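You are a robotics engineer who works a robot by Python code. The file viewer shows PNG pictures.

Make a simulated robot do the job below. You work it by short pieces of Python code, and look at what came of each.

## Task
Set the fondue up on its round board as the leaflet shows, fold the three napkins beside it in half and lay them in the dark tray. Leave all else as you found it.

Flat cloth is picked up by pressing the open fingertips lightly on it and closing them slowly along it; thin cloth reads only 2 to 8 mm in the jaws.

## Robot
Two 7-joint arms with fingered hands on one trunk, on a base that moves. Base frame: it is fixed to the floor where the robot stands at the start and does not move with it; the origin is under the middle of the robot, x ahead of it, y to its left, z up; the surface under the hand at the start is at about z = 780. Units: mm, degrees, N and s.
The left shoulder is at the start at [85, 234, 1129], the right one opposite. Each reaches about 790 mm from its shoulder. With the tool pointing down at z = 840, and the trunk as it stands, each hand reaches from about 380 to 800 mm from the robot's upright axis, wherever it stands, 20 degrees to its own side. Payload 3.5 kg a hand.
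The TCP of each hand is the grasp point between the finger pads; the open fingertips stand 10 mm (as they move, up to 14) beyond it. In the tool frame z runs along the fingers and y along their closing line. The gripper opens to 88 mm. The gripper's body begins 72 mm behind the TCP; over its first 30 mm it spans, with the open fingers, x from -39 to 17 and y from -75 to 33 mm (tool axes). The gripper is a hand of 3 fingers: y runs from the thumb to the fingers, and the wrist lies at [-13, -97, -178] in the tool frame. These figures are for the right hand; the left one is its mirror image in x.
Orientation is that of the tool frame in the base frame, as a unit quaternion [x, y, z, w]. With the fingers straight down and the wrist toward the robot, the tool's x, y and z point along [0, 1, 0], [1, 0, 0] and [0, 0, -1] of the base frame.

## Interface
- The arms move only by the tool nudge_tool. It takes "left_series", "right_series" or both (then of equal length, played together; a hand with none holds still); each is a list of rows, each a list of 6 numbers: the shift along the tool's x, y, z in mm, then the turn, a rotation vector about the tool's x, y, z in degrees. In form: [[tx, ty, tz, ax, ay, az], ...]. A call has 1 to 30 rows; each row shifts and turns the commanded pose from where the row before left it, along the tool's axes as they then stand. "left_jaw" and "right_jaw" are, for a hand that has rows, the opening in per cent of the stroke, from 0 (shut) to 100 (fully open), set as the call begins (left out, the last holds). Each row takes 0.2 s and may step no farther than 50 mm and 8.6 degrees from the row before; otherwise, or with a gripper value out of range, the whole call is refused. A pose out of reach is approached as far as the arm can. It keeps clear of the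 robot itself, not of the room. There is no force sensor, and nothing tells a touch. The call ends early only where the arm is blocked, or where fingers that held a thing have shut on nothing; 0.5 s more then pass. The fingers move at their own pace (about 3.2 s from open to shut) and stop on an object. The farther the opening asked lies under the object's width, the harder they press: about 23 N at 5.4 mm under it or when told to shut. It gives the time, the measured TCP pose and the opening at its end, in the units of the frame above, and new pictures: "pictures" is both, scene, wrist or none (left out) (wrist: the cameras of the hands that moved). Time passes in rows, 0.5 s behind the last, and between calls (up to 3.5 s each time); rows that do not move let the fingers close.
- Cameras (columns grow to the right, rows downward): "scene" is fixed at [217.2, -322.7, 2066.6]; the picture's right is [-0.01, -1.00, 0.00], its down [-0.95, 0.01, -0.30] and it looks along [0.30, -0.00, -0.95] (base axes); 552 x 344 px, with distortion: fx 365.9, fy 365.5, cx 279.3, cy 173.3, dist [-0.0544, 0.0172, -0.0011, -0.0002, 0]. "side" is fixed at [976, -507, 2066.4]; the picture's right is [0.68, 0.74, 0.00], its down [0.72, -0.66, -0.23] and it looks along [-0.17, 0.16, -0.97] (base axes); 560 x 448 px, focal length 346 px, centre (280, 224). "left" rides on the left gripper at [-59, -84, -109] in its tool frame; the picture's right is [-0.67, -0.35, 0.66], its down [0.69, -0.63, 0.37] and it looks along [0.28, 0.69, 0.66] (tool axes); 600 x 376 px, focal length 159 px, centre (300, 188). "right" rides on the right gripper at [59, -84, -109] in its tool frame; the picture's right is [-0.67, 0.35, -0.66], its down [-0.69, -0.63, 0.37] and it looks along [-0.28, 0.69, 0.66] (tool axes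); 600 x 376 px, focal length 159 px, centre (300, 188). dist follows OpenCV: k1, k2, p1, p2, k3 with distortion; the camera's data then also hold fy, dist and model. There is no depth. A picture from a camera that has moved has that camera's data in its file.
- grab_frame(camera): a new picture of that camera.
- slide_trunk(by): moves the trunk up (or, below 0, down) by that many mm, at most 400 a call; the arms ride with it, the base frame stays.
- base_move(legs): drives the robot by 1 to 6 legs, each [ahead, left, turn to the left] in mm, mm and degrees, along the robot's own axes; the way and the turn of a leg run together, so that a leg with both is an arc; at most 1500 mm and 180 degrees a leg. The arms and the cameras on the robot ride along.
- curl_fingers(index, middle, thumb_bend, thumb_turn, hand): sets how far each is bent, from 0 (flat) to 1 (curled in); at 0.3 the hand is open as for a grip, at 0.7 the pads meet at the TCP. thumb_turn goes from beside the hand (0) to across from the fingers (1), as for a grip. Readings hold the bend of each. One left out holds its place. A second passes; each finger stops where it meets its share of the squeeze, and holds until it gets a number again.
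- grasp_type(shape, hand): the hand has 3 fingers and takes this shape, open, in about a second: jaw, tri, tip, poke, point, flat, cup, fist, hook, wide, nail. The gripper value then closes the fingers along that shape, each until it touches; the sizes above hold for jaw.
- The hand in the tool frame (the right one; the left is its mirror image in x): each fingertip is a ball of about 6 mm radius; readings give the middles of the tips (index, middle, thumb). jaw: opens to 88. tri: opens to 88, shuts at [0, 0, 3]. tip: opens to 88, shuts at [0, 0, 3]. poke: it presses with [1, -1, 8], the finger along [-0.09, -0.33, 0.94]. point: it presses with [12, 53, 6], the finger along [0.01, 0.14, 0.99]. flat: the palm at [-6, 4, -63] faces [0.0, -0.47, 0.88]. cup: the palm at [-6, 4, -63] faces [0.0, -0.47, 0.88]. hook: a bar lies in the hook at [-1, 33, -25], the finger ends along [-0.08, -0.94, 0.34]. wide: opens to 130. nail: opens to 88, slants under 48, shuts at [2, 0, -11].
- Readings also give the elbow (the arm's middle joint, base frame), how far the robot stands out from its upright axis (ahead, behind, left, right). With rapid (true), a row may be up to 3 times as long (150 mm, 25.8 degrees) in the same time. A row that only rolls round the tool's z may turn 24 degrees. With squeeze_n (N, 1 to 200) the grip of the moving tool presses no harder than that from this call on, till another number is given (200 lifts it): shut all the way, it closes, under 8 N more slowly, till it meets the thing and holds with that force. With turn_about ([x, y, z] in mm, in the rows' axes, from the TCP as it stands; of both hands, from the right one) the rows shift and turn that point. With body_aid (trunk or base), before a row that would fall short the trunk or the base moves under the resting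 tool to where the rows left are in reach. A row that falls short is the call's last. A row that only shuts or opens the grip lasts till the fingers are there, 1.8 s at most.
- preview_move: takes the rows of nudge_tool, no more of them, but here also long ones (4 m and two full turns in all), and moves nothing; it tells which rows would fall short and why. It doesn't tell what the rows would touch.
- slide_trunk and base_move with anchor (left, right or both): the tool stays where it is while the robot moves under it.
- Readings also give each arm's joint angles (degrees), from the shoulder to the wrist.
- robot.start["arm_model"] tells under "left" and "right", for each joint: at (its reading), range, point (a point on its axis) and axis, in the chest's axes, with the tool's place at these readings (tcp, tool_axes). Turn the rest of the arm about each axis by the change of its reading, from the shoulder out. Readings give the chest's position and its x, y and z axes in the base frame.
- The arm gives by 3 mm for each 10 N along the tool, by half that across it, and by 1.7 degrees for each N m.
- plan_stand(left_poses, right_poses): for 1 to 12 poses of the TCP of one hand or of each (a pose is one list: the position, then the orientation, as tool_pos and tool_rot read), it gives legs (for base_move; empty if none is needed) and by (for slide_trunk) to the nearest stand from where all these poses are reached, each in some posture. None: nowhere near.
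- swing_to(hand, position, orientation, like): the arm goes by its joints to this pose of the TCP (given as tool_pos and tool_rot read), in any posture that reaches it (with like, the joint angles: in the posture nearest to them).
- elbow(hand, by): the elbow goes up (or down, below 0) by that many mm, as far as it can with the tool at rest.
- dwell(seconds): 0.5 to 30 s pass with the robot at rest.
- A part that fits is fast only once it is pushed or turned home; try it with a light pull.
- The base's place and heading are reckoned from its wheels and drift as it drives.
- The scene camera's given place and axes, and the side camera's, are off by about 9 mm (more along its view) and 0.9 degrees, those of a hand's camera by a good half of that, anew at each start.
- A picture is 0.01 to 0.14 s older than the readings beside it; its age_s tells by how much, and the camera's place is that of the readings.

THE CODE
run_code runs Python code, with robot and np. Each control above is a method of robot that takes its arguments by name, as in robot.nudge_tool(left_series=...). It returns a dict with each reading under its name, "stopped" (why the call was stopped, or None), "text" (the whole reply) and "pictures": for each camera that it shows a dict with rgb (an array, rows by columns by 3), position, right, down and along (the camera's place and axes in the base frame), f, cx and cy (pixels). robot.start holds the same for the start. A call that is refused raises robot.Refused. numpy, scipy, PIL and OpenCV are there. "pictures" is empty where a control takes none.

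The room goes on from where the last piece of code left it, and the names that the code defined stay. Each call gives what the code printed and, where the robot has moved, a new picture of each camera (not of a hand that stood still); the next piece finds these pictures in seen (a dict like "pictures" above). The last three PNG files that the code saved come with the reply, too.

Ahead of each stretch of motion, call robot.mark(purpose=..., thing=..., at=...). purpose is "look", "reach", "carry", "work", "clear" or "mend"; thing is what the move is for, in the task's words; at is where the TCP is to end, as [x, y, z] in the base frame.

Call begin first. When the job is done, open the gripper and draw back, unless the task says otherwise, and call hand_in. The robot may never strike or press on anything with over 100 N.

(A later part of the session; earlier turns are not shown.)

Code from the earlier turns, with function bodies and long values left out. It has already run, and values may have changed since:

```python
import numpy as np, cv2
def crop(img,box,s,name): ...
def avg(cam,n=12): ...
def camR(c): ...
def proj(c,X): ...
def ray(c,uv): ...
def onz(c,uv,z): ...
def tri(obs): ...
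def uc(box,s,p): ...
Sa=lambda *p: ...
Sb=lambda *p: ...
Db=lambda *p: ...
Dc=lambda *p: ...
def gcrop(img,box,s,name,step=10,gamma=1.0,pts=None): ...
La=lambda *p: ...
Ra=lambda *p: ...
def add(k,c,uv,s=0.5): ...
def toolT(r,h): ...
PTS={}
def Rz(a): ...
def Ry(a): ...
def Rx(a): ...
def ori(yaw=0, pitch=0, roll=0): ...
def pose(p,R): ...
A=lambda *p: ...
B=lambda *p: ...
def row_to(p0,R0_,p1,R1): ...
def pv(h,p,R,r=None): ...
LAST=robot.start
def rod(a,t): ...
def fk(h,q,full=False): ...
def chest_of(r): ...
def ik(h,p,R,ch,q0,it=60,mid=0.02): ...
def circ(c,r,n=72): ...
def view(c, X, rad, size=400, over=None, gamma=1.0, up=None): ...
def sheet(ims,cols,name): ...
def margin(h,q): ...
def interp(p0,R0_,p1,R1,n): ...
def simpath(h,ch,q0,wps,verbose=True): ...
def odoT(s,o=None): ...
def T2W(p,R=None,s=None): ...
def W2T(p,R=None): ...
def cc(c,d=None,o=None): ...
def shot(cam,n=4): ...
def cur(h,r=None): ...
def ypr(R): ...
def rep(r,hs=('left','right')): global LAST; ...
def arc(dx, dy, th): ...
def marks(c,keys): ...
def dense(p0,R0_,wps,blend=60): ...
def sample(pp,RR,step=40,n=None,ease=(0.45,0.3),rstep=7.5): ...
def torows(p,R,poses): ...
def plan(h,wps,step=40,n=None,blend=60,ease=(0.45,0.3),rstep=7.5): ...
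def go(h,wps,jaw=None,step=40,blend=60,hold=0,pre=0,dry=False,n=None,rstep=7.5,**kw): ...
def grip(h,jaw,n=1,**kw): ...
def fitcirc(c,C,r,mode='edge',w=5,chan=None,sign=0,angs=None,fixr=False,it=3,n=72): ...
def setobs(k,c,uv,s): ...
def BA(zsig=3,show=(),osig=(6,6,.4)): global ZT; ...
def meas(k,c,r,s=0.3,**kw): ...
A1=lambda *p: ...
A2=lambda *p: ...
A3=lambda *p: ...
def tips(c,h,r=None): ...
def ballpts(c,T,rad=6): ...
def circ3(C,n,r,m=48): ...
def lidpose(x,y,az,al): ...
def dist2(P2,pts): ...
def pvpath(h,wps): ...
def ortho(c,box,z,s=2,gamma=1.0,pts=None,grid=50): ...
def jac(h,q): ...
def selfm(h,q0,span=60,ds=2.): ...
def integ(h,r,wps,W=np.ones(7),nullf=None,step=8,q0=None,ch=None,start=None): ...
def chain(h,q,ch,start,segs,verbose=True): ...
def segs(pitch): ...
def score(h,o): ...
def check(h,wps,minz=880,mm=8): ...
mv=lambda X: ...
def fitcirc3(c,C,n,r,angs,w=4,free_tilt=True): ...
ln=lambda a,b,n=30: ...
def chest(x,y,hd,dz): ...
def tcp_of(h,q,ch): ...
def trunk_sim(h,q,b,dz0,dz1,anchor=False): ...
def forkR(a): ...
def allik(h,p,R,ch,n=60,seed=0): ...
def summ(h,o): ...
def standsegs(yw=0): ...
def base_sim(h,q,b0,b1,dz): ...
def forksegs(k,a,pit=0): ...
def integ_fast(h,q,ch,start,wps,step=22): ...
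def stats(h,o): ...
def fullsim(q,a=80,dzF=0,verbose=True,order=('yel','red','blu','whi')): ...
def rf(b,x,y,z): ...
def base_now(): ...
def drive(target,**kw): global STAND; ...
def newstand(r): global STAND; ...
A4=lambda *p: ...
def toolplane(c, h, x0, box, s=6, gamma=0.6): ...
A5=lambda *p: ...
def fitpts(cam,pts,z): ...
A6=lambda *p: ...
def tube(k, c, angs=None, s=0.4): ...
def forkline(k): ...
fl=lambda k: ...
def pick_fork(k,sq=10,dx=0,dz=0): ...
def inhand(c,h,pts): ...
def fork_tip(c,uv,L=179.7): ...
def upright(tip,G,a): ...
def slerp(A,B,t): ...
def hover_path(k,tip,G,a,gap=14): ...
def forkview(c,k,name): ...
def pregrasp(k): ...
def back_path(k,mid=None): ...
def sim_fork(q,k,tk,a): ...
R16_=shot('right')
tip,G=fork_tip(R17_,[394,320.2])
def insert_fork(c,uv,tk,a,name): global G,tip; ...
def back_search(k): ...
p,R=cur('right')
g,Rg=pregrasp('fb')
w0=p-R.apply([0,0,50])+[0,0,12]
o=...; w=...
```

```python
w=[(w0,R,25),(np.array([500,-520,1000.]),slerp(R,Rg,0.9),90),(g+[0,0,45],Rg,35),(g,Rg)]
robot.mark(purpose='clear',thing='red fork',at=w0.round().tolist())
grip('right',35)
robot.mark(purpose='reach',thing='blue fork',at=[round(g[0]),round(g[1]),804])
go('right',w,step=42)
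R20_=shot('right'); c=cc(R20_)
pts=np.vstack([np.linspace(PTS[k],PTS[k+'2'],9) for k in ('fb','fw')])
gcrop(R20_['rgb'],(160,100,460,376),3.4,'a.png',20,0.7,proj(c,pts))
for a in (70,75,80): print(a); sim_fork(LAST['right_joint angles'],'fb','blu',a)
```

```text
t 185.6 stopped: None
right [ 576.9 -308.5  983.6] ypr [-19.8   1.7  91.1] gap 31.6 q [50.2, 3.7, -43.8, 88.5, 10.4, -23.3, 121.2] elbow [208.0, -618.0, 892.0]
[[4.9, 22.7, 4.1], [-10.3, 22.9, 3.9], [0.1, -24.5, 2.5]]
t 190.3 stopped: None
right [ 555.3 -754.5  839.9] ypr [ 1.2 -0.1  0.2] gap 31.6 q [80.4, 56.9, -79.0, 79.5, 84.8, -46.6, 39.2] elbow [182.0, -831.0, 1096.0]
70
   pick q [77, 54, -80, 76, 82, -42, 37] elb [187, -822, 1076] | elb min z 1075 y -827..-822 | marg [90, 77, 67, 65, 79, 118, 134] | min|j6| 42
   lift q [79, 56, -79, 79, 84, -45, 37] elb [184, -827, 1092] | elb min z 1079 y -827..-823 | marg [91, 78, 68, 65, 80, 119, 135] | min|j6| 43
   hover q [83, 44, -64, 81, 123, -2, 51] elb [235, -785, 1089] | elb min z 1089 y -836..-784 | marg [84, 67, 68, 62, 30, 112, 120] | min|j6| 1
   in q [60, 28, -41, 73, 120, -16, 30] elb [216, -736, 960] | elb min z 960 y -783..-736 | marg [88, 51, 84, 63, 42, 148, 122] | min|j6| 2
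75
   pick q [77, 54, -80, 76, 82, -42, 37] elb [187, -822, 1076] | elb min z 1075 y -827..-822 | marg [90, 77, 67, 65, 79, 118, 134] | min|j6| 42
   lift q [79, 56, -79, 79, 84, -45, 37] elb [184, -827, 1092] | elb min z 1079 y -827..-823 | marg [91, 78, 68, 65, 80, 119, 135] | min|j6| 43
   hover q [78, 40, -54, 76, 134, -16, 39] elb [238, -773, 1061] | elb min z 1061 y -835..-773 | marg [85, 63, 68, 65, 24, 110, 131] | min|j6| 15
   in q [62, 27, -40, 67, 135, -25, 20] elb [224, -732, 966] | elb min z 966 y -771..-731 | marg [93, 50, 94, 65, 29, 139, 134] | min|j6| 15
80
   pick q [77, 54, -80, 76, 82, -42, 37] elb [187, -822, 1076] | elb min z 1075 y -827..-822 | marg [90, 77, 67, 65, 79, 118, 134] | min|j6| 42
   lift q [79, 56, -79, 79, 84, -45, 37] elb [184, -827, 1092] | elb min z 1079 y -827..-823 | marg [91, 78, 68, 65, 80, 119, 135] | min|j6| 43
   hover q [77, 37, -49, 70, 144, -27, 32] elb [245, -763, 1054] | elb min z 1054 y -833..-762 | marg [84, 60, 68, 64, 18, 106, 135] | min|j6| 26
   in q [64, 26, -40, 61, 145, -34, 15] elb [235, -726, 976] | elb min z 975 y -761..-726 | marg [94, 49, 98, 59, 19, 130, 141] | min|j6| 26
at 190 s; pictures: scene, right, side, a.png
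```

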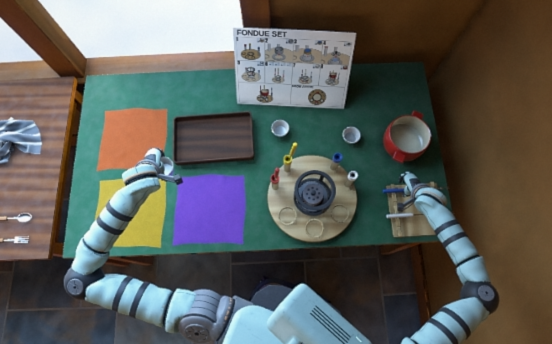

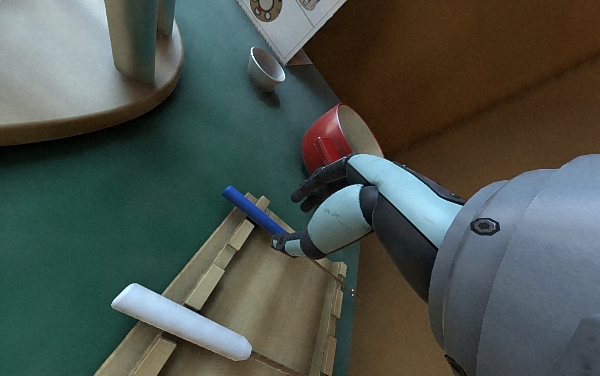

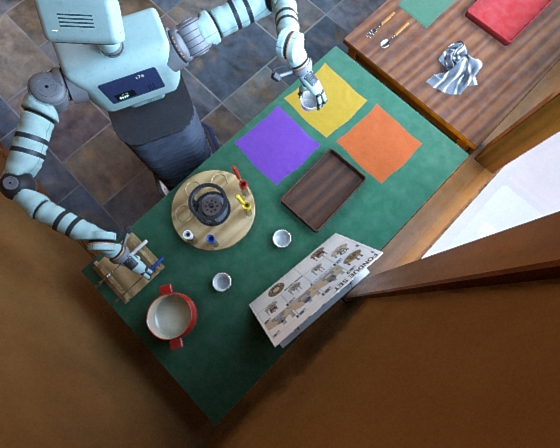

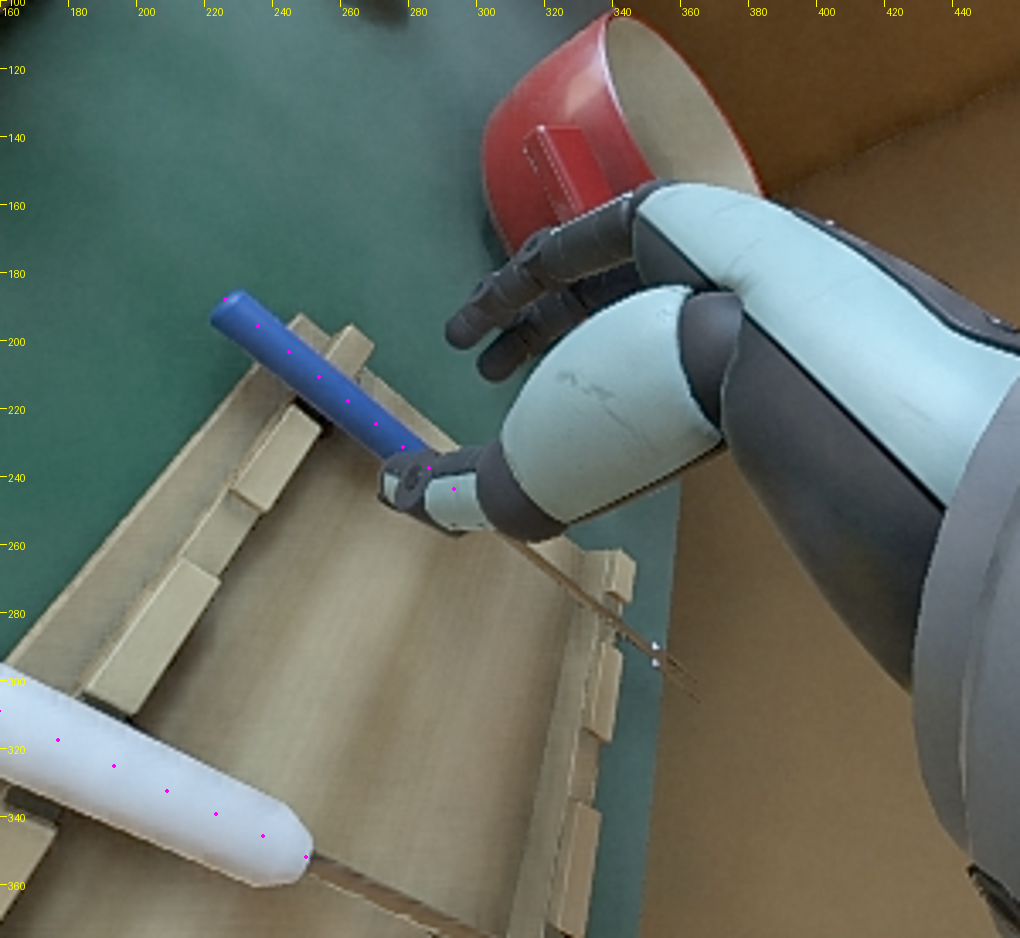

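```python
def take_fork(k,name,at):
    global G
    pick_fork(k)
    if LAST['right_finger_gap']>3.5:
        robot.mark(purpose='carry',thing=name,at=at)
        p,R=cur('right'); go('right',[(p+[0,0,28],R)],step=20)
        print(LAST['right_fingertips'])
        c=shot('right')
        T_=np.array(LAST['right_fingertips']); G=np.array([0,(T_[0,1]+T_[1,1])/4+T_[2,1]/2,2.6])
        X=inhand(c,'right',np.array([G+np.array([-179.7,0,0])*s for s in np.linspace(-0.33,1,9)]))
        uv=proj(cc(c),X); print(uv[-1])
        gcrop(c['rgb'],(340,265,420,345),11,'a.png',10,0.7,uv); return c
R21_=take_fork('fb','blue fork',[648,-520,985])
```

```text
t 191.5 stopped: None
right [ 556.4 -755.4  804.1] ypr [ 1.1 -0.1  0.2] gap 31.6 q [77.1, 54.0, -79.2, 75.9, 81.5, -43.0, 37.8] elbow [187.0, -824.0, 1075.0]
t 193.0 stopped: None
right [ 556.1 -755.1  804.5] ypr [ 1.2 -0.1  0.2] gap 7.0 q [77.1, 54.0, -79.2, 75.9, 81.5, -43.0, 37.8] elbow [187.0, -824.0, 1076.0]
[[5.0, 10.5, 3.4], [-10.3, 10.2, 4.2], [-0.2, -10.7, 2.4]]
t 194.1 stopped: None
right [ 557.2 -755.3  832. ] ypr [ 1.2 -0.1  0.2] gap 6.7 q [79.3, 56.0, -78.4, 78.2, 84.1, -46.1, 38.4] elbow [184.0, -829.0, 1090.0]
[[5.9, 9.8, 2.8], [-8.9, 10.1, 4.1], [-0.2, -11.0, 3.0]]
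[389.82164377 309.02827573]
at 194 s; pictures: scene, right, side, a.png
```

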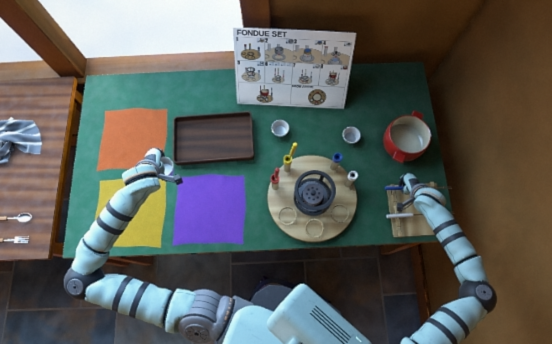

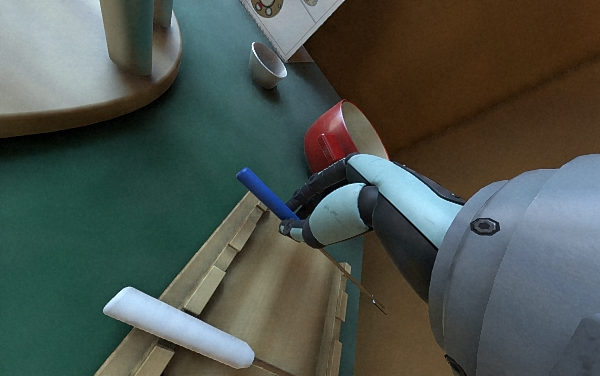

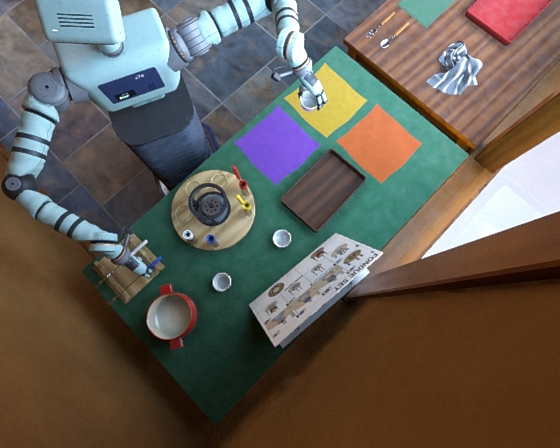

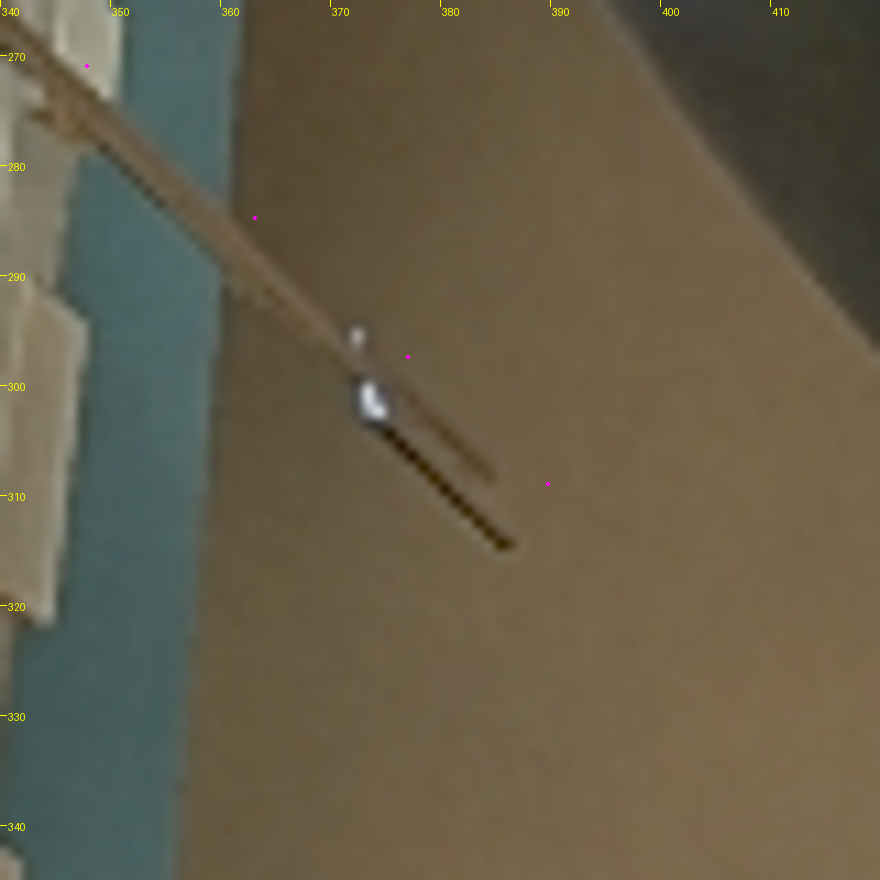

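```python
tip,G=fork_tip(R21_,[385.8,311.8]); print(tip,G)
for a in (74,77,80):
    w,Ri=hover_path('blu',tip,G,a); print(a,check('right',w+[(w[-1][0]-[0,0,119],Ri)]))
w,Ri=hover_path('blu',tip,G,78)
pp,RR=dense(*cur('right'),w); tp=pp+RR.apply(tip)
for s in np.linspace(0,len(pp)-1,14).astype(int): print(pp[s].round(),tp[s].round())
```

```text
[-179.59235816   -4.20749181    7.61140144] [ 0.    -0.525  2.6  ]
tip min z over board 924.0 overall 824.0 min y -935.0
model: q [62, 28, -41, 69, 131, -23, 22] elb [222, -736, 968] | elb min z 967 y -835..-736 | marg [85, 51, 69, 66, 26, 110, 128] | min|j6| 13
74 True
tip min z over board 924.0 overall 824.0 min y -935.0
model: q [63, 27, -41, 66, 138, -28, 18] elb [227, -733, 972] | elb min z 972 y -834..-733 | marg [85, 50, 69, 64, 23, 108, 133] | min|j6| 20
77 True
tip min z over board 924.0 overall 824.0 min y -935.0
model: q [65, 27, -41, 62, 144, -34, 15] elb [234, -730, 978] | elb min z 977 y -833..-729 | marg [84, 50, 69, 60, 19, 106, 136] | min|j6| 26
80 True
tip min z over board 924.0 overall 824.0 min y -935.0
[ 557. -755.  832.] [ 557. -935.  824.]
[ 562. -751.  873.] [ 559. -928.  847.]
[ 566. -745.  914.] [ 562. -920.  870.]
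[ 571. -738.  951.] [ 566. -906.  888.]
[ 577. -727.  982.] [ 570. -887.  900.]
[ 583. -713. 1009.] [ 576. -861.  907.]
[ 589. -699. 1035.] [ 582. -832.  914.]
[ 596. -685. 1061.] [ 588. -801.  923.]
[ 602. -671. 1086.] [ 595. -768.  935.]
[ 609. -652. 1107.] [ 603. -729.  944.]
[ 618. -625. 1119.] [ 613. -680.  948.]
[ 629. -590. 1122.] [ 625. -623.  945.]
[ 640. -549. 1119.] [ 639. -561.  940.]
[ 648. -522. 1104.] [ 648. -519.  924.]
at 194 s; pictures: none, as the robot has not moved
```

```python
go('right',w,step=42)
R22_=shot('right'); forkview(R22_,'blu','a.png')
print(LAST['right_fingertips'])
```

```text
t 197.7 stopped: None
right [ 646.8 -520.6 1102.3] ypr [-11.7   1.1  88.3] gap 6.7 q [77.1, 37.6, -49.9, 73.3, 135.4, -22.4, 36.5] elbow [241.0, -769.0, 1056.0]
[[5.9, 9.8, 2.8], [-8.9, 10.1, 4.1], [1.1, -9.4, 3.3]]
at 198 s; pictures: scene, right, side, a.png
```

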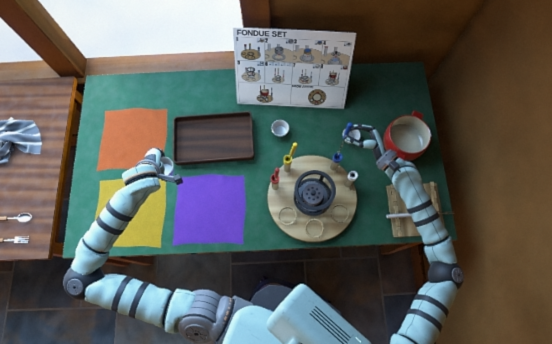

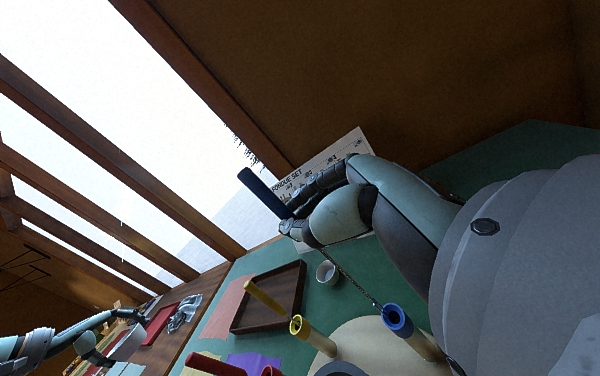

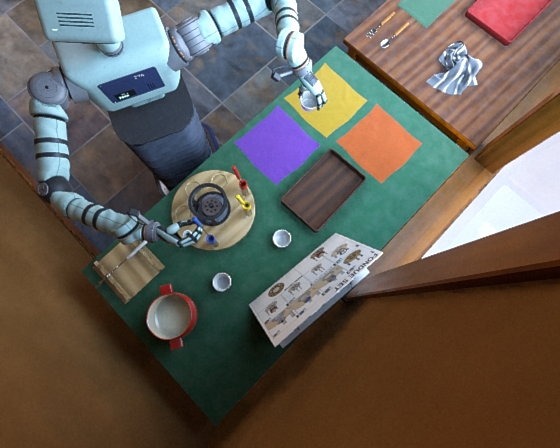

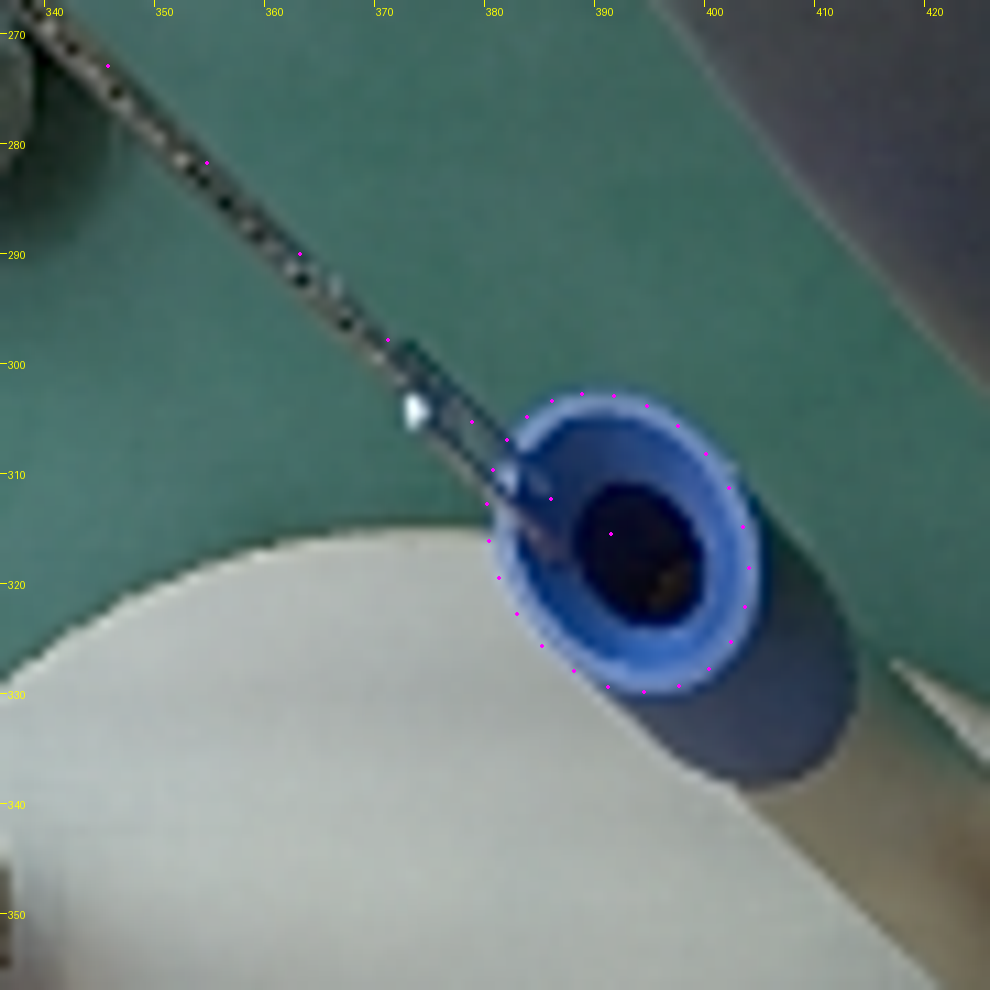

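```python
R23_=insert_fork(R22_,[385.1,314.3],'blu',78,'blue fork')
p,R=cur('right'); g,Rg=pregrasp('fw'); w0=p-R.apply([0,0,45])+[0,0,10]
for m,f in (([540,-680,1000],0.7),([520,-660,1010],0.9),([540,-700,990],0.5)):
    w=[(w0,R,25),(np.array(m,float),slerp(R,Rg,f),90),(g+[0,0,45],Rg,35),(g,Rg)]
    o=integ('right',LAST,w); print(m,f,summ('right',o))
    for a in (70,80): print(a); q,s_,_=sim_fork(o[-1][0],'fw','whi',a)
```

```text
tip now [ 644.5 -516.6  922.6] tube [ 648.1 -519.5  909.7]
model: q [63, 26, -38, 63, 138, -32, 16] elb [230, -726, 971] | elb min z 970 y -762..-725 | marg [94, 49, 99, 61, 26, 132, 138] | min|j6| 24
t 199.3 stopped: None
right [ 648.  -522.3  984.2] ypr [-12.1   2.2  88.1] gap 6.7 q [62.9, 25.9, -38.9, 64.2, 137.6, -30.1, 16.3] elbow [228.0, -729.0, 970.0]
[[5.9, 9.8, 2.8], [-8.9, 10.1, 4.1], [1.1, -9.4, 3.3]]
[540, -680, 1000] 0.7 q [71, 72, -73, 102, 76, -48, 47] elb [106, -865, 1104] | elb min z 971 y -866..-729 | marg [88, 49, 74, 41, 23, 111, 125] | min|j6| 32
70
   pick q [67, 69, -74, 99, 71, -44, 47] elb [110, -861, 1082] | elb min z 1082 y -864..-861 | marg [100, 76, 73, 43, 89, 117, 125] | min|j6| 44
   lift q [70, 71, -73, 101, 75, -47, 47] elb [107, -864, 1099] | elb min z 1086 y -863..-861 | marg [100, 76, 73, 43, 89, 117, 125] | min|j6| 44
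   hover q [75, 57, -60, 96, 123, -2, 51] elb [173, -833, 1089] | elb min z 1088 y -868..-832 | marg [92, 70, 74, 43, 32, 116, 119] | min|j6| 2
   in q [52, 40, -40, 88, 121, -16, 33] elb [157, -788, 958] | elb min z 957 y -831..-787 | marg [96, 63, 88, 48, 41, 148, 122] | min|j6| 2
80
   pick q [67, 69, -74, 99, 71, -44, 47] elb [110, -861, 1082] | elb min z 1082 y -864..-861 | marg [100, 76, 73, 43, 89, 117, 125] | min|j6| 44
   lift q [70, 71, -73, 101, 75, -47, 47] elb [107, -864, 1099] | elb min z 1086 y -863..-861 | marg [100, 76, 73, 43, 89, 117, 125] | min|j6| 44
   hover q [70, 50, -47, 86, 146, -26, 33] elb [187, -816, 1053] | elb min z 1053 y -867..-816 | marg [91, 71, 74, 43, 17, 112, 126] | min|j6| 25
   in q [56, 39, -40, 78, 147, -33, 17] elb [175, -783, 969] | elb min z 969 y -814..-782 | marg [101, 62, 100, 58, 17, 131, 140] | min|j6| 25
[520, -660, 1010] 0.9 q [75, 72, -79, 102, 76, -45, 48] elb [110, -864, 1118] | elb min z 971 y -865..-729 | marg [77, 49, 68, 40, 23, 106, 117] | min|j6| 32
70
   pick q [72, 69, -80, 99, 70, -41, 49] elb [116, -861, 1096] | elb min z 1095 y -863..-860 | marg [95, 75, 67, 43, 89, 120, 123] | min|j6| 41
   lift q [74, 72, -80, 101, 74, -44, 48] elb [112, -863, 1112] | elb min z 1100 y -863..-861 | marg [96, 75, 67, 43, 90, 120, 123] | min|j6| 41
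   hover q [76, 57, -60, 96, 131, -2, 44] elb [173, -833, 1091] | elb min z 1090 y -866..-832 | marg [88, 69, 68, 43, 28, 119, 125] | min|j6| 1
   in q [53, 41, -42, 88, 127, -14, 29] elb [158, -792, 964] | elb min z 964 y -831..-792 | marg [96, 64, 88, 48, 34, 150, 129] | min|j6| 2
80
   pick q [72, 69, -80, 99, 70, -41, 49] elb [116, -861, 1096] | elb min z 1095 y -863..-860 | marg [95, 75, 67, 43, 89, 120, 123] | min|j6| 41
   lift q [74, 72, -80, 101, 74, -44, 48] elb [112, -863, 1112] | elb min z 1100 y -863..-861 | marg [96, 75, 67, 43, 90, 120, 123] | min|j6| 41
   hover q [72, 51, -50, 86, 152, -24, 28] elb [186, -819, 1062] | elb min z 1061 y -866..-818 | marg [87, 70, 68, 43, 12, 115, 125] | min|j6| 23
   in q [57, 40, -43, 78, 152, -31, 14] elb [176, -787, 976] | elb min z 976 y -817..-787 | marg [100, 63, 97, 58, 12, 133, 145] | min|j6| 24
[540, -700, 990] 0.5 q [66, 71, -67, 102, 77, -51, 46] elb [102, -865, 1089] | elb min z 971 y -867..-729 | marg [98, 49, 80, 41, 23, 109, 126] | min|j6| 32
70
   pick q [63, 67, -67, 98, 71, -48, 45] elb [105, -860, 1068] | elb min z 1067 y -863..-860 | marg [104, 77, 80, 43, 88, 113, 126] | min|j6| 47
   lift q [65, 70, -67, 101, 75, -50, 46] elb [102, -864, 1084] | elb min z 1071 y -863..-861 | marg [105, 77, 80, 43, 89, 114, 126] | min|j6| 48
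   hover q [75, 57, -59, 96, 114, -3, 60] elb [173, -832, 1085] | elb min z 1085 y -868..-832 | marg [93, 72, 80, 43, 36, 112, 111] | min|j6| 2
   in q [51, 39, -37, 88, 117, -18, 37] elb [156, -783, 950] | elb min z 950 y -830..-782 | marg [97, 62, 90, 48, 47, 146, 113] | min|j6| 3
80
   pick q [63, 67, -67, 98, 71, -48, 45] elb [105, -860, 1068] | elb min z 1067 y -863..-860 | marg [104, 77, 80, 43, 88, 113, 126] | min|j6| 47
   lift q [65, 70, -67, 101, 75, -50, 46] elb [102, -864, 1084] | elb min z 1071 y -863..-861 | marg [105, 77, 80, 43, 89, 114, 126] | min|j6| 48
   hover q [68, 49, -44, 86, 141, -27, 38] elb [187, -813, 1044] | elb min z 1043 y -867..-812 | marg [94, 72, 80, 43, 22, 109, 127] | min|j6| 27
   in q [55, 37, -37, 78, 142, -34, 21] elb [175, -777, 961] | elb min z 961 y -811..-777 | marg [103, 60, 104, 59, 22, 130, 135] | min|j6| 27
at 199 s; pictures: scene, right, side, a.png
```

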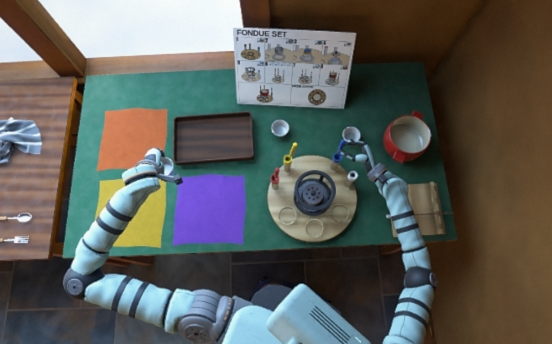

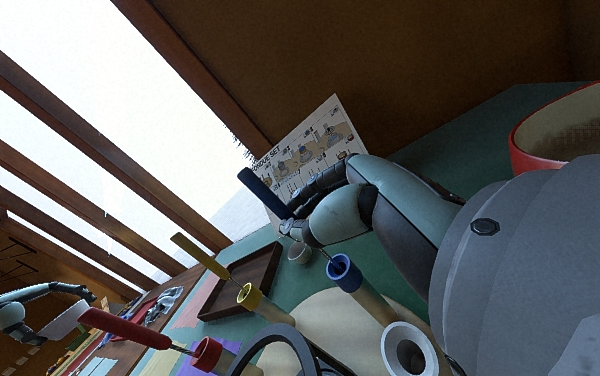

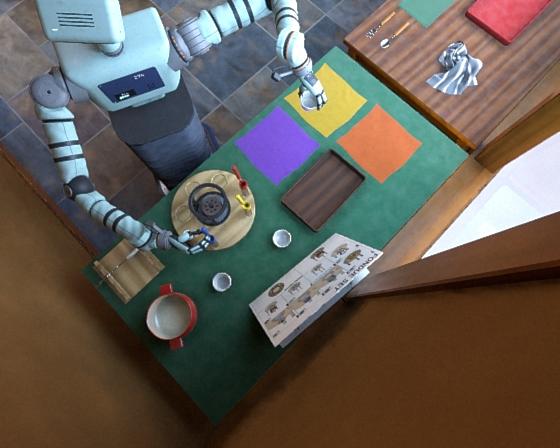

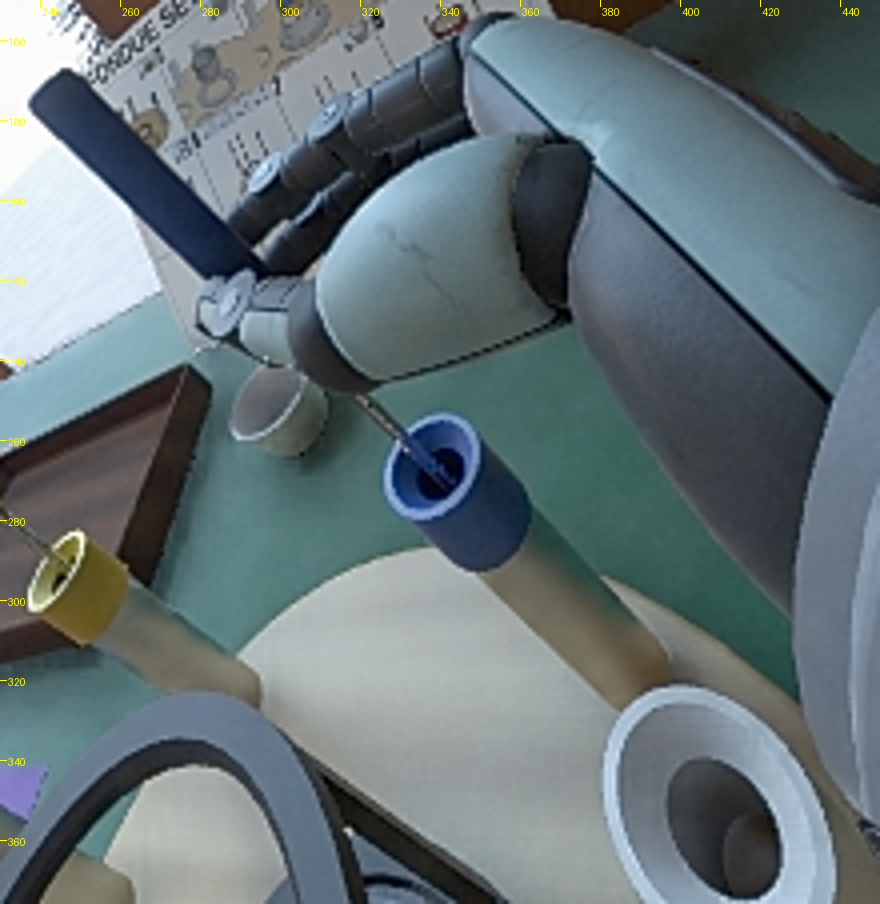

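```python
w=[(w0,R,25),(np.array([540,-700,990.]),slerp(R,Rg,0.5),90),(g+[0,0,45],Rg,35),(g,Rg)]
robot.mark(purpose='clear',thing='blue fork',at=w0.round().tolist())
grip('right',35)
robot.mark(purpose='reach',thing='white fork',at=[round(g[0]),round(g[1]),804])
go('right',w,step=42)
R24_=shot('right'); c=cc(R24_)
pts=np.vstack([np.linspace(PTS[k],PTS[k+'2'],9) for k in ('fw',)])
gcrop(R24_['rgb'],(160,100,460,376),3.4,'a.png',20,0.7,proj(c,pts))
for a in (75,80): print(a); sim_fork(LAST['right_joint angles'],'fw','whi',a)
```

```text
t 200.9 stopped: None
right [ 648.  -522.4  984.5] ypr [-12.2   2.2  88. ] gap 31.3 q [63.0, 26.0, -39.0, 64.2, 137.5, -30.0, 16.4] elbow [228.0, -730.0, 971.0]
[[6.4, 23.6, 4.1], [-8.9, 24.2, 4.1], [-0.1, -24.7, 3.4]]
t 204.6 stopped: None
right [ 464.9 -758.9  842.2] ypr [ 2.2  0.2 -0.4] gap 31.3 q [68.0, 71.4, -69.2, 102.9, 74.2, -50.5, 49.0] elbow [100.0, -868.0, 1094.0]
75
   pick q [65, 68, -70, 99, 71, -46, 46] elb [105, -862, 1075] | elb min z 1074 y -865..-862 | marg [102, 76, 77, 42, 89, 115, 125] | min|j6| 46
   lift q [67, 71, -70, 101, 75, -49, 47] elb [102, -865, 1091] | elb min z 1078 y -865..-863 | marg [103, 76, 77, 43, 89, 115, 125] | min|j6| 46
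   hover q [70, 53, -49, 92, 133, -16, 43] elb [177, -824, 1058] | elb min z 1057 y -869..-824 | marg [94, 71, 78, 42, 27, 112, 126] | min|j6| 15
   in q [53, 39, -38, 84, 134, -25, 25] elb [162, -784, 958] | elb min z 957 y -823..-784 | marg [102, 62, 99, 53, 30, 139, 130] | min|j6| 16
80
   pick q [65, 68, -70, 99, 71, -46, 46] elb [105, -862, 1075] | elb min z 1074 y -865..-862 | marg [102, 76, 77, 42, 89, 115, 125] | min|j6| 46
   lift q [67, 71, -70, 101, 75, -49, 47] elb [102, -865, 1091] | elb min z 1078 y -865..-863 | marg [103, 76, 77, 43, 89, 115, 125] | min|j6| 46
   hover q [69, 50, -45, 86, 143, -26, 36] elb [185, -816, 1048] | elb min z 1048 y -868..-816 | marg [93, 72, 78, 43, 20, 110, 126] | min|j6| 25
   in q [55, 38, -38, 79, 144, -33, 20] elb [173, -782, 964] | elb min z 964 y -814..-781 | marg [102, 61, 102, 58, 20, 131, 137] | min|j6| 26
at 205 s; pictures: scene, right, side, a.png
```

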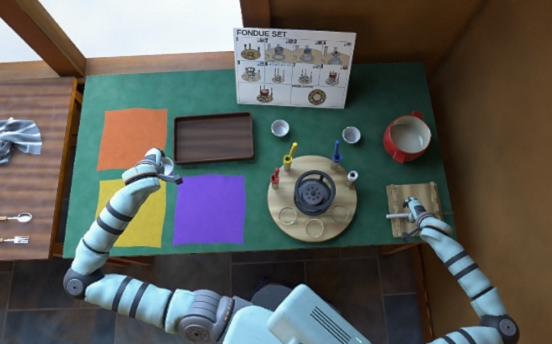

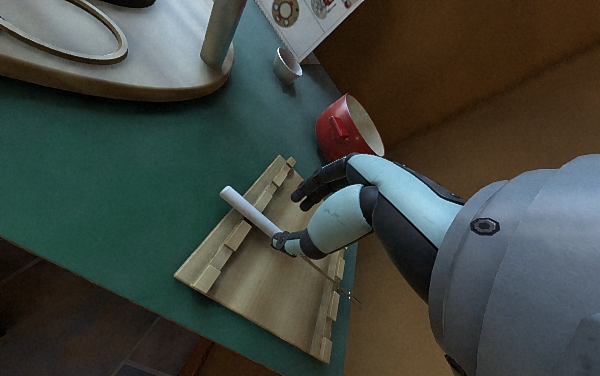

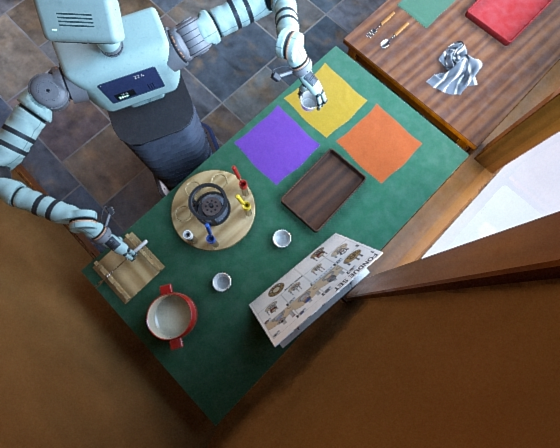

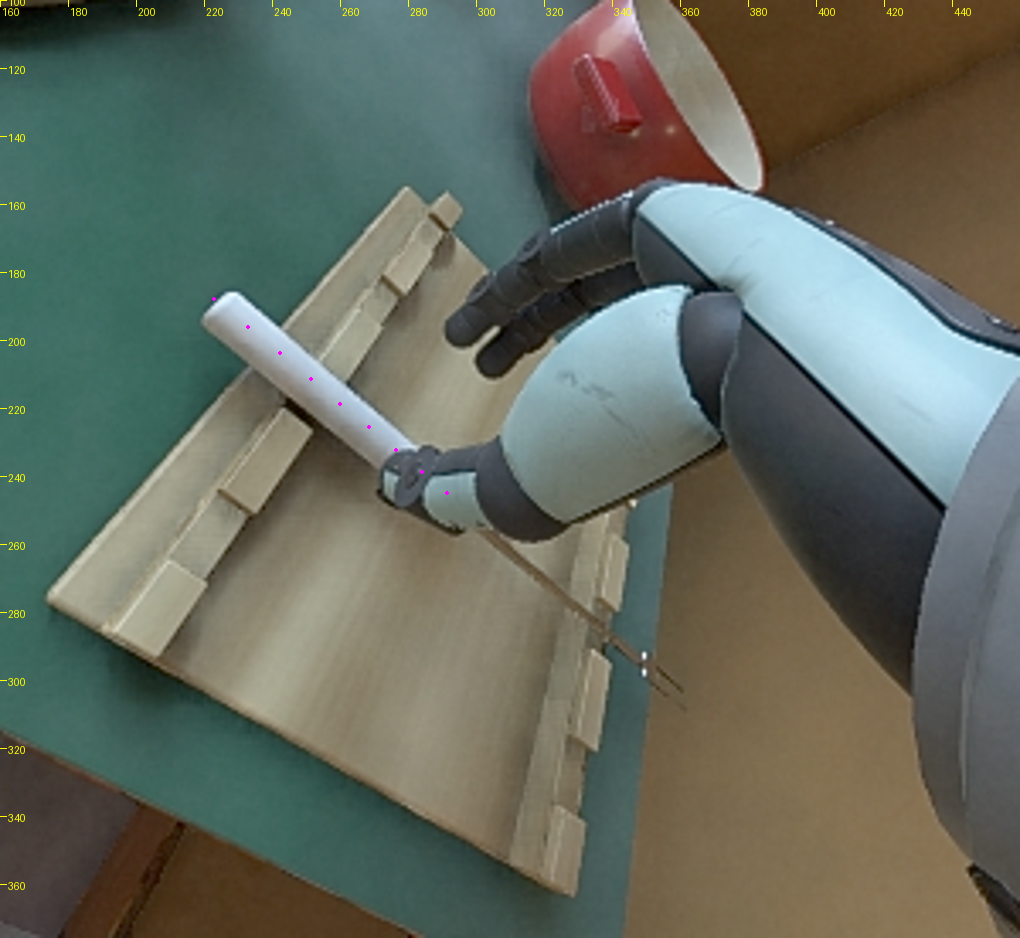

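```python
R25_=take_fork('fw','white fork',[584,-568,985])
```

```text
t 205.9 stopped: None
right [ 465.4 -757.6  803.6] ypr [ 2.2 -0.4  0.2] gap 31.3 q [64.6, 67.9, -69.9, 99.2, 70.4, -47.3, 48.0] elbow [106.0, -863.0, 1072.0]
t 207.6 stopped: None
right [ 465.3 -757.5  803.8] ypr [ 2.2 -0.4  0.2] gap 8.4 q [64.6, 67.9, -69.9, 99.2, 70.4, -47.3, 48.0] elbow [106.0, -863.0, 1072.0]
[[5.4, 9.2, 3.4], [-8.9, 9.1, 3.7], [1.1, -11.0, 1.9]]
t 208.7 stopped: None
right [ 464.8 -757.8  831.8] ypr [ 2.2 -0.3  0.2] gap 8.4 q [67.0, 70.3, -69.2, 101.7, 74.3, -50.0, 48.1] elbow [102.0, -867.0, 1088.0]
[[5.4, 9.2, 3.4], [-8.9, 9.1, 3.7], [1.1, -11.0, 1.9]]
[389.95010112 309.32278607]
at 209 s; pictures: scene, right, side, a.png
```

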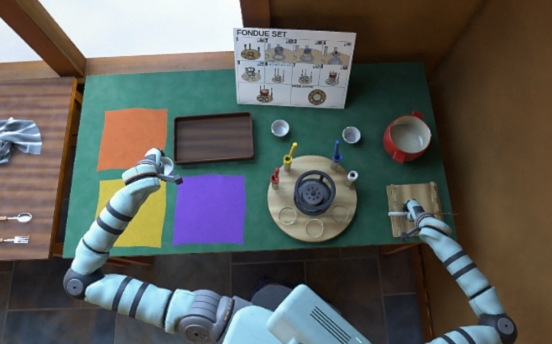

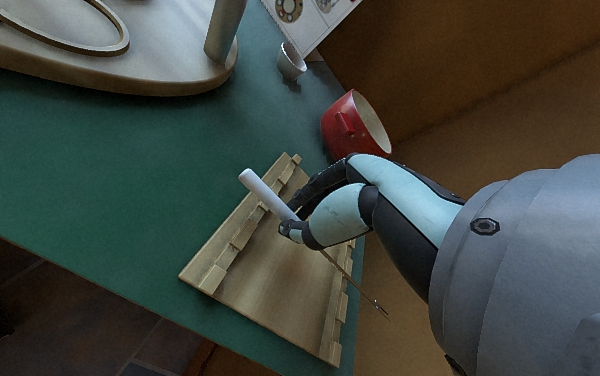

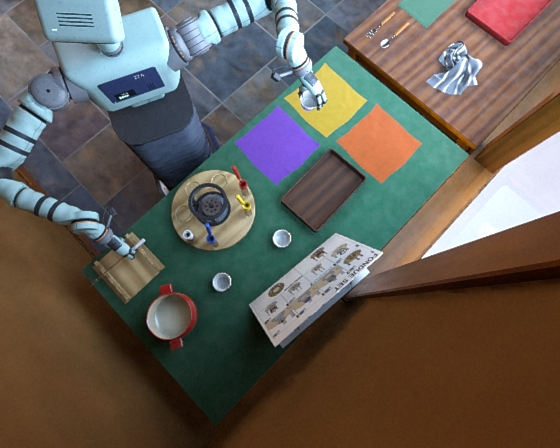

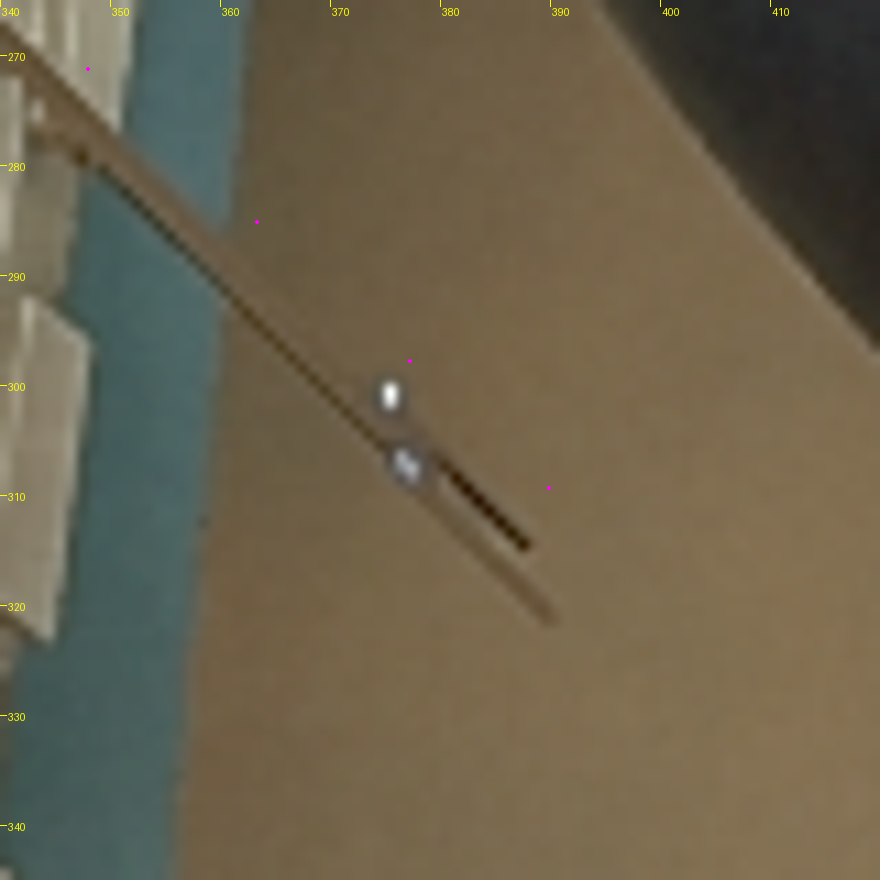

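```python
tip,G=fork_tip(R25_,[389.3,318.2]); print(tip,G)
w,Ri=hover_path('whi',tip,G,79)
if check('right',w+[(w[-1][0]-[0,0,119],Ri)],mm=14):
    go('right',w,step=42)
    R26_=shot('right'); forkview(R26_,'whi','a.png')
    print(LAST['right_fingertips'])
```

```text
[-179.4458002   -10.43267905    3.5480658 ] [ 0.    -0.925  2.6  ]
tip min z over board 924.0 overall 828.0 min y -938.0
model: q [53, 37, -36, 80, 142, -32, 17] elb [168, -777, 954] | elb min z 954 y -869..-777 | marg [94, 60, 78, 42, 22, 111, 126] | min|j6| 23
t 212.3 stopped: None
right [ 583.4 -570.2 1104.3] ypr [-11.2   3.3  89.8] gap 8.4 q [67.2, 49.3, -43.9, 88.5, 139.2, -22.5, 33.8] elbow [181.0, -818.0, 1039.0]
[[5.4, 9.2, 3.4], [-9.1, 9.0, 3.2], [1.1, -11.0, 1.9]]
at 212 s; pictures: scene, right, side, a.png
```

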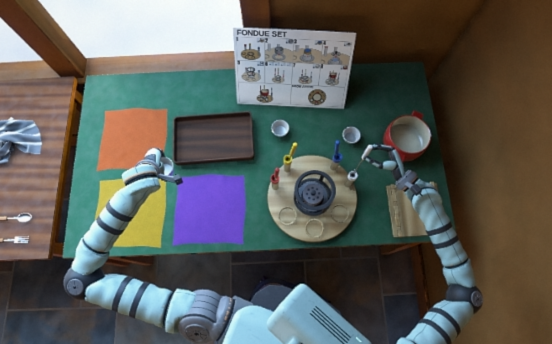

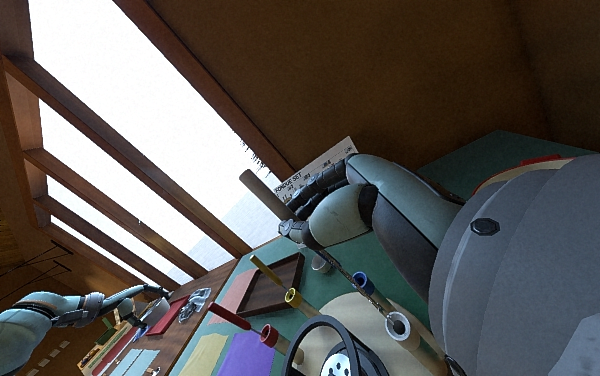

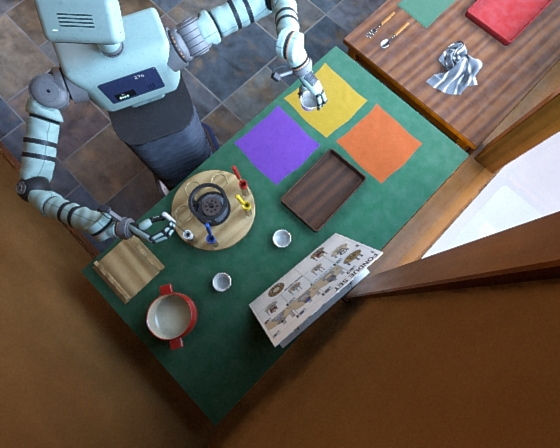

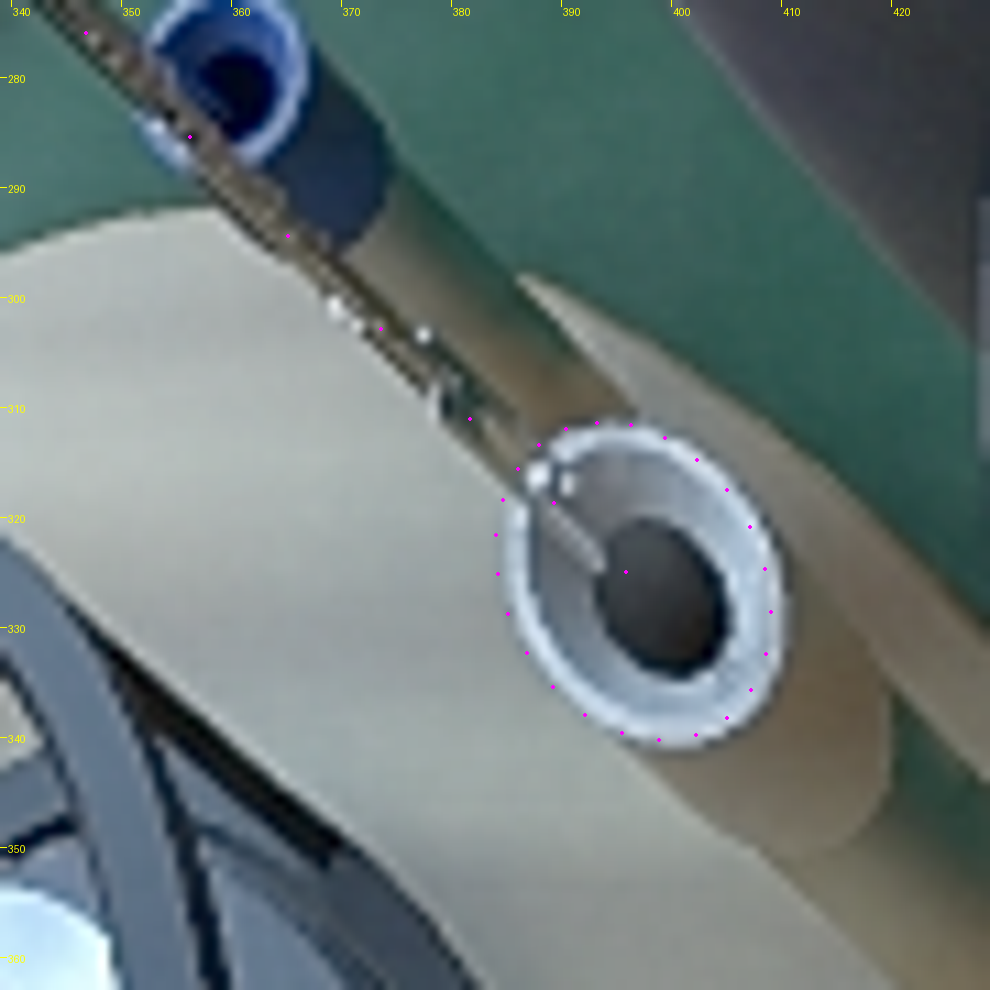

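```python
R27_=insert_fork(R26_,[390.2,319.8],'whi',79,'white fork')
```

```text
tip now [ 582.8 -568.   924.5] tube [ 583.8 -567.8  909.8]
model: q [53, 36, -35, 79, 142, -33, 17] elb [170, -774, 951] | elb min z 951 y -812..-774 | marg [104, 59, 105, 57, 22, 131, 140] | min|j6| 24
t 214.2 stopped: None
right [ 583.8 -570.5  984.9] ypr [-11.1   3.3  89.9] gap 8.1 q [51.9, 35.4, -33.5, 79.4, 138.6, -32.8, 18.6] elbow [168.0, -773.0, 947.0]
[[4.4, 9.6, 2.8], [-9.1, 9.0, 3.2], [1.4, -11.7, 1.6]]
at 214 s; pictures: scene, right, side, a.png
```

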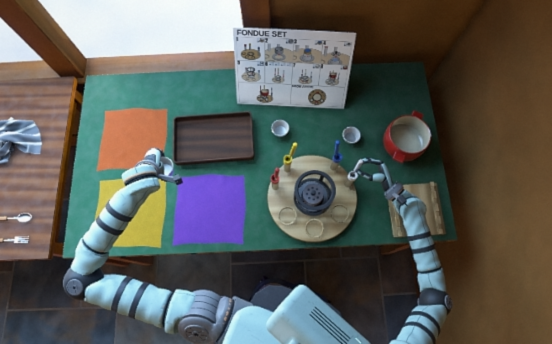

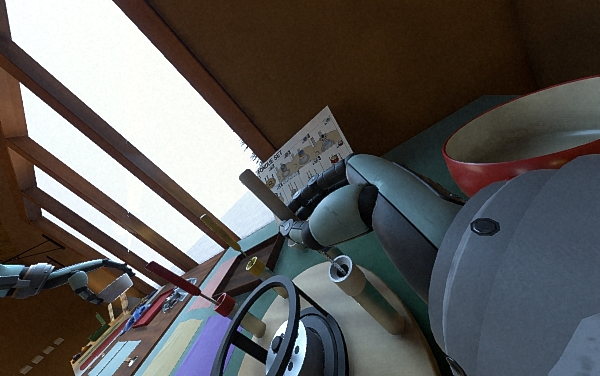

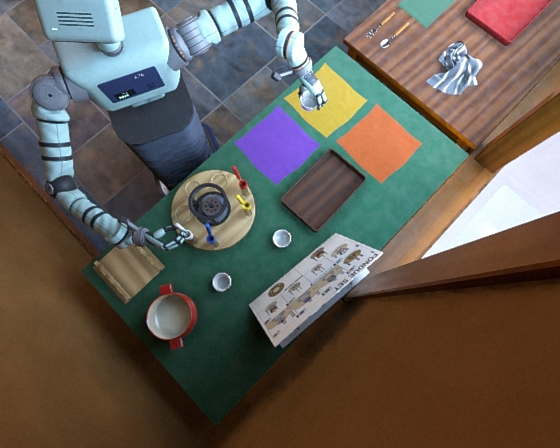

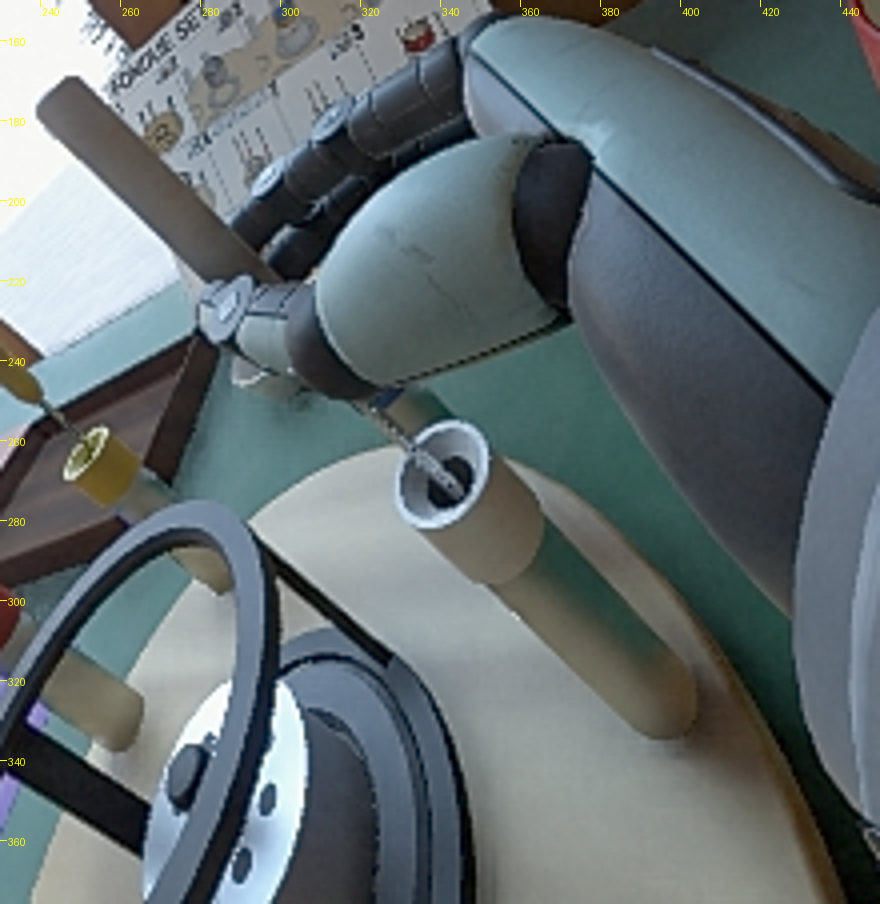

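```python
ims=[];VV=[]
for c in (R16_,R20_,R21_,R24_,R25_,R27_):
    im,v=view(c,[700,-772,845],100,500,gamma=0.7); ims.append(im); VV.append(v); print(v['position'].round())
sheet(ims,3,'a.png')
```

```text
[ 429. -701.  953.]
[ 474. -700.  951.]
[ 476. -701.  944.]
[ 382. -705.  952.]
[ 383. -705.  944.]
[ 481. -663. 1037.]
at 214 s; pictures: a.png
```

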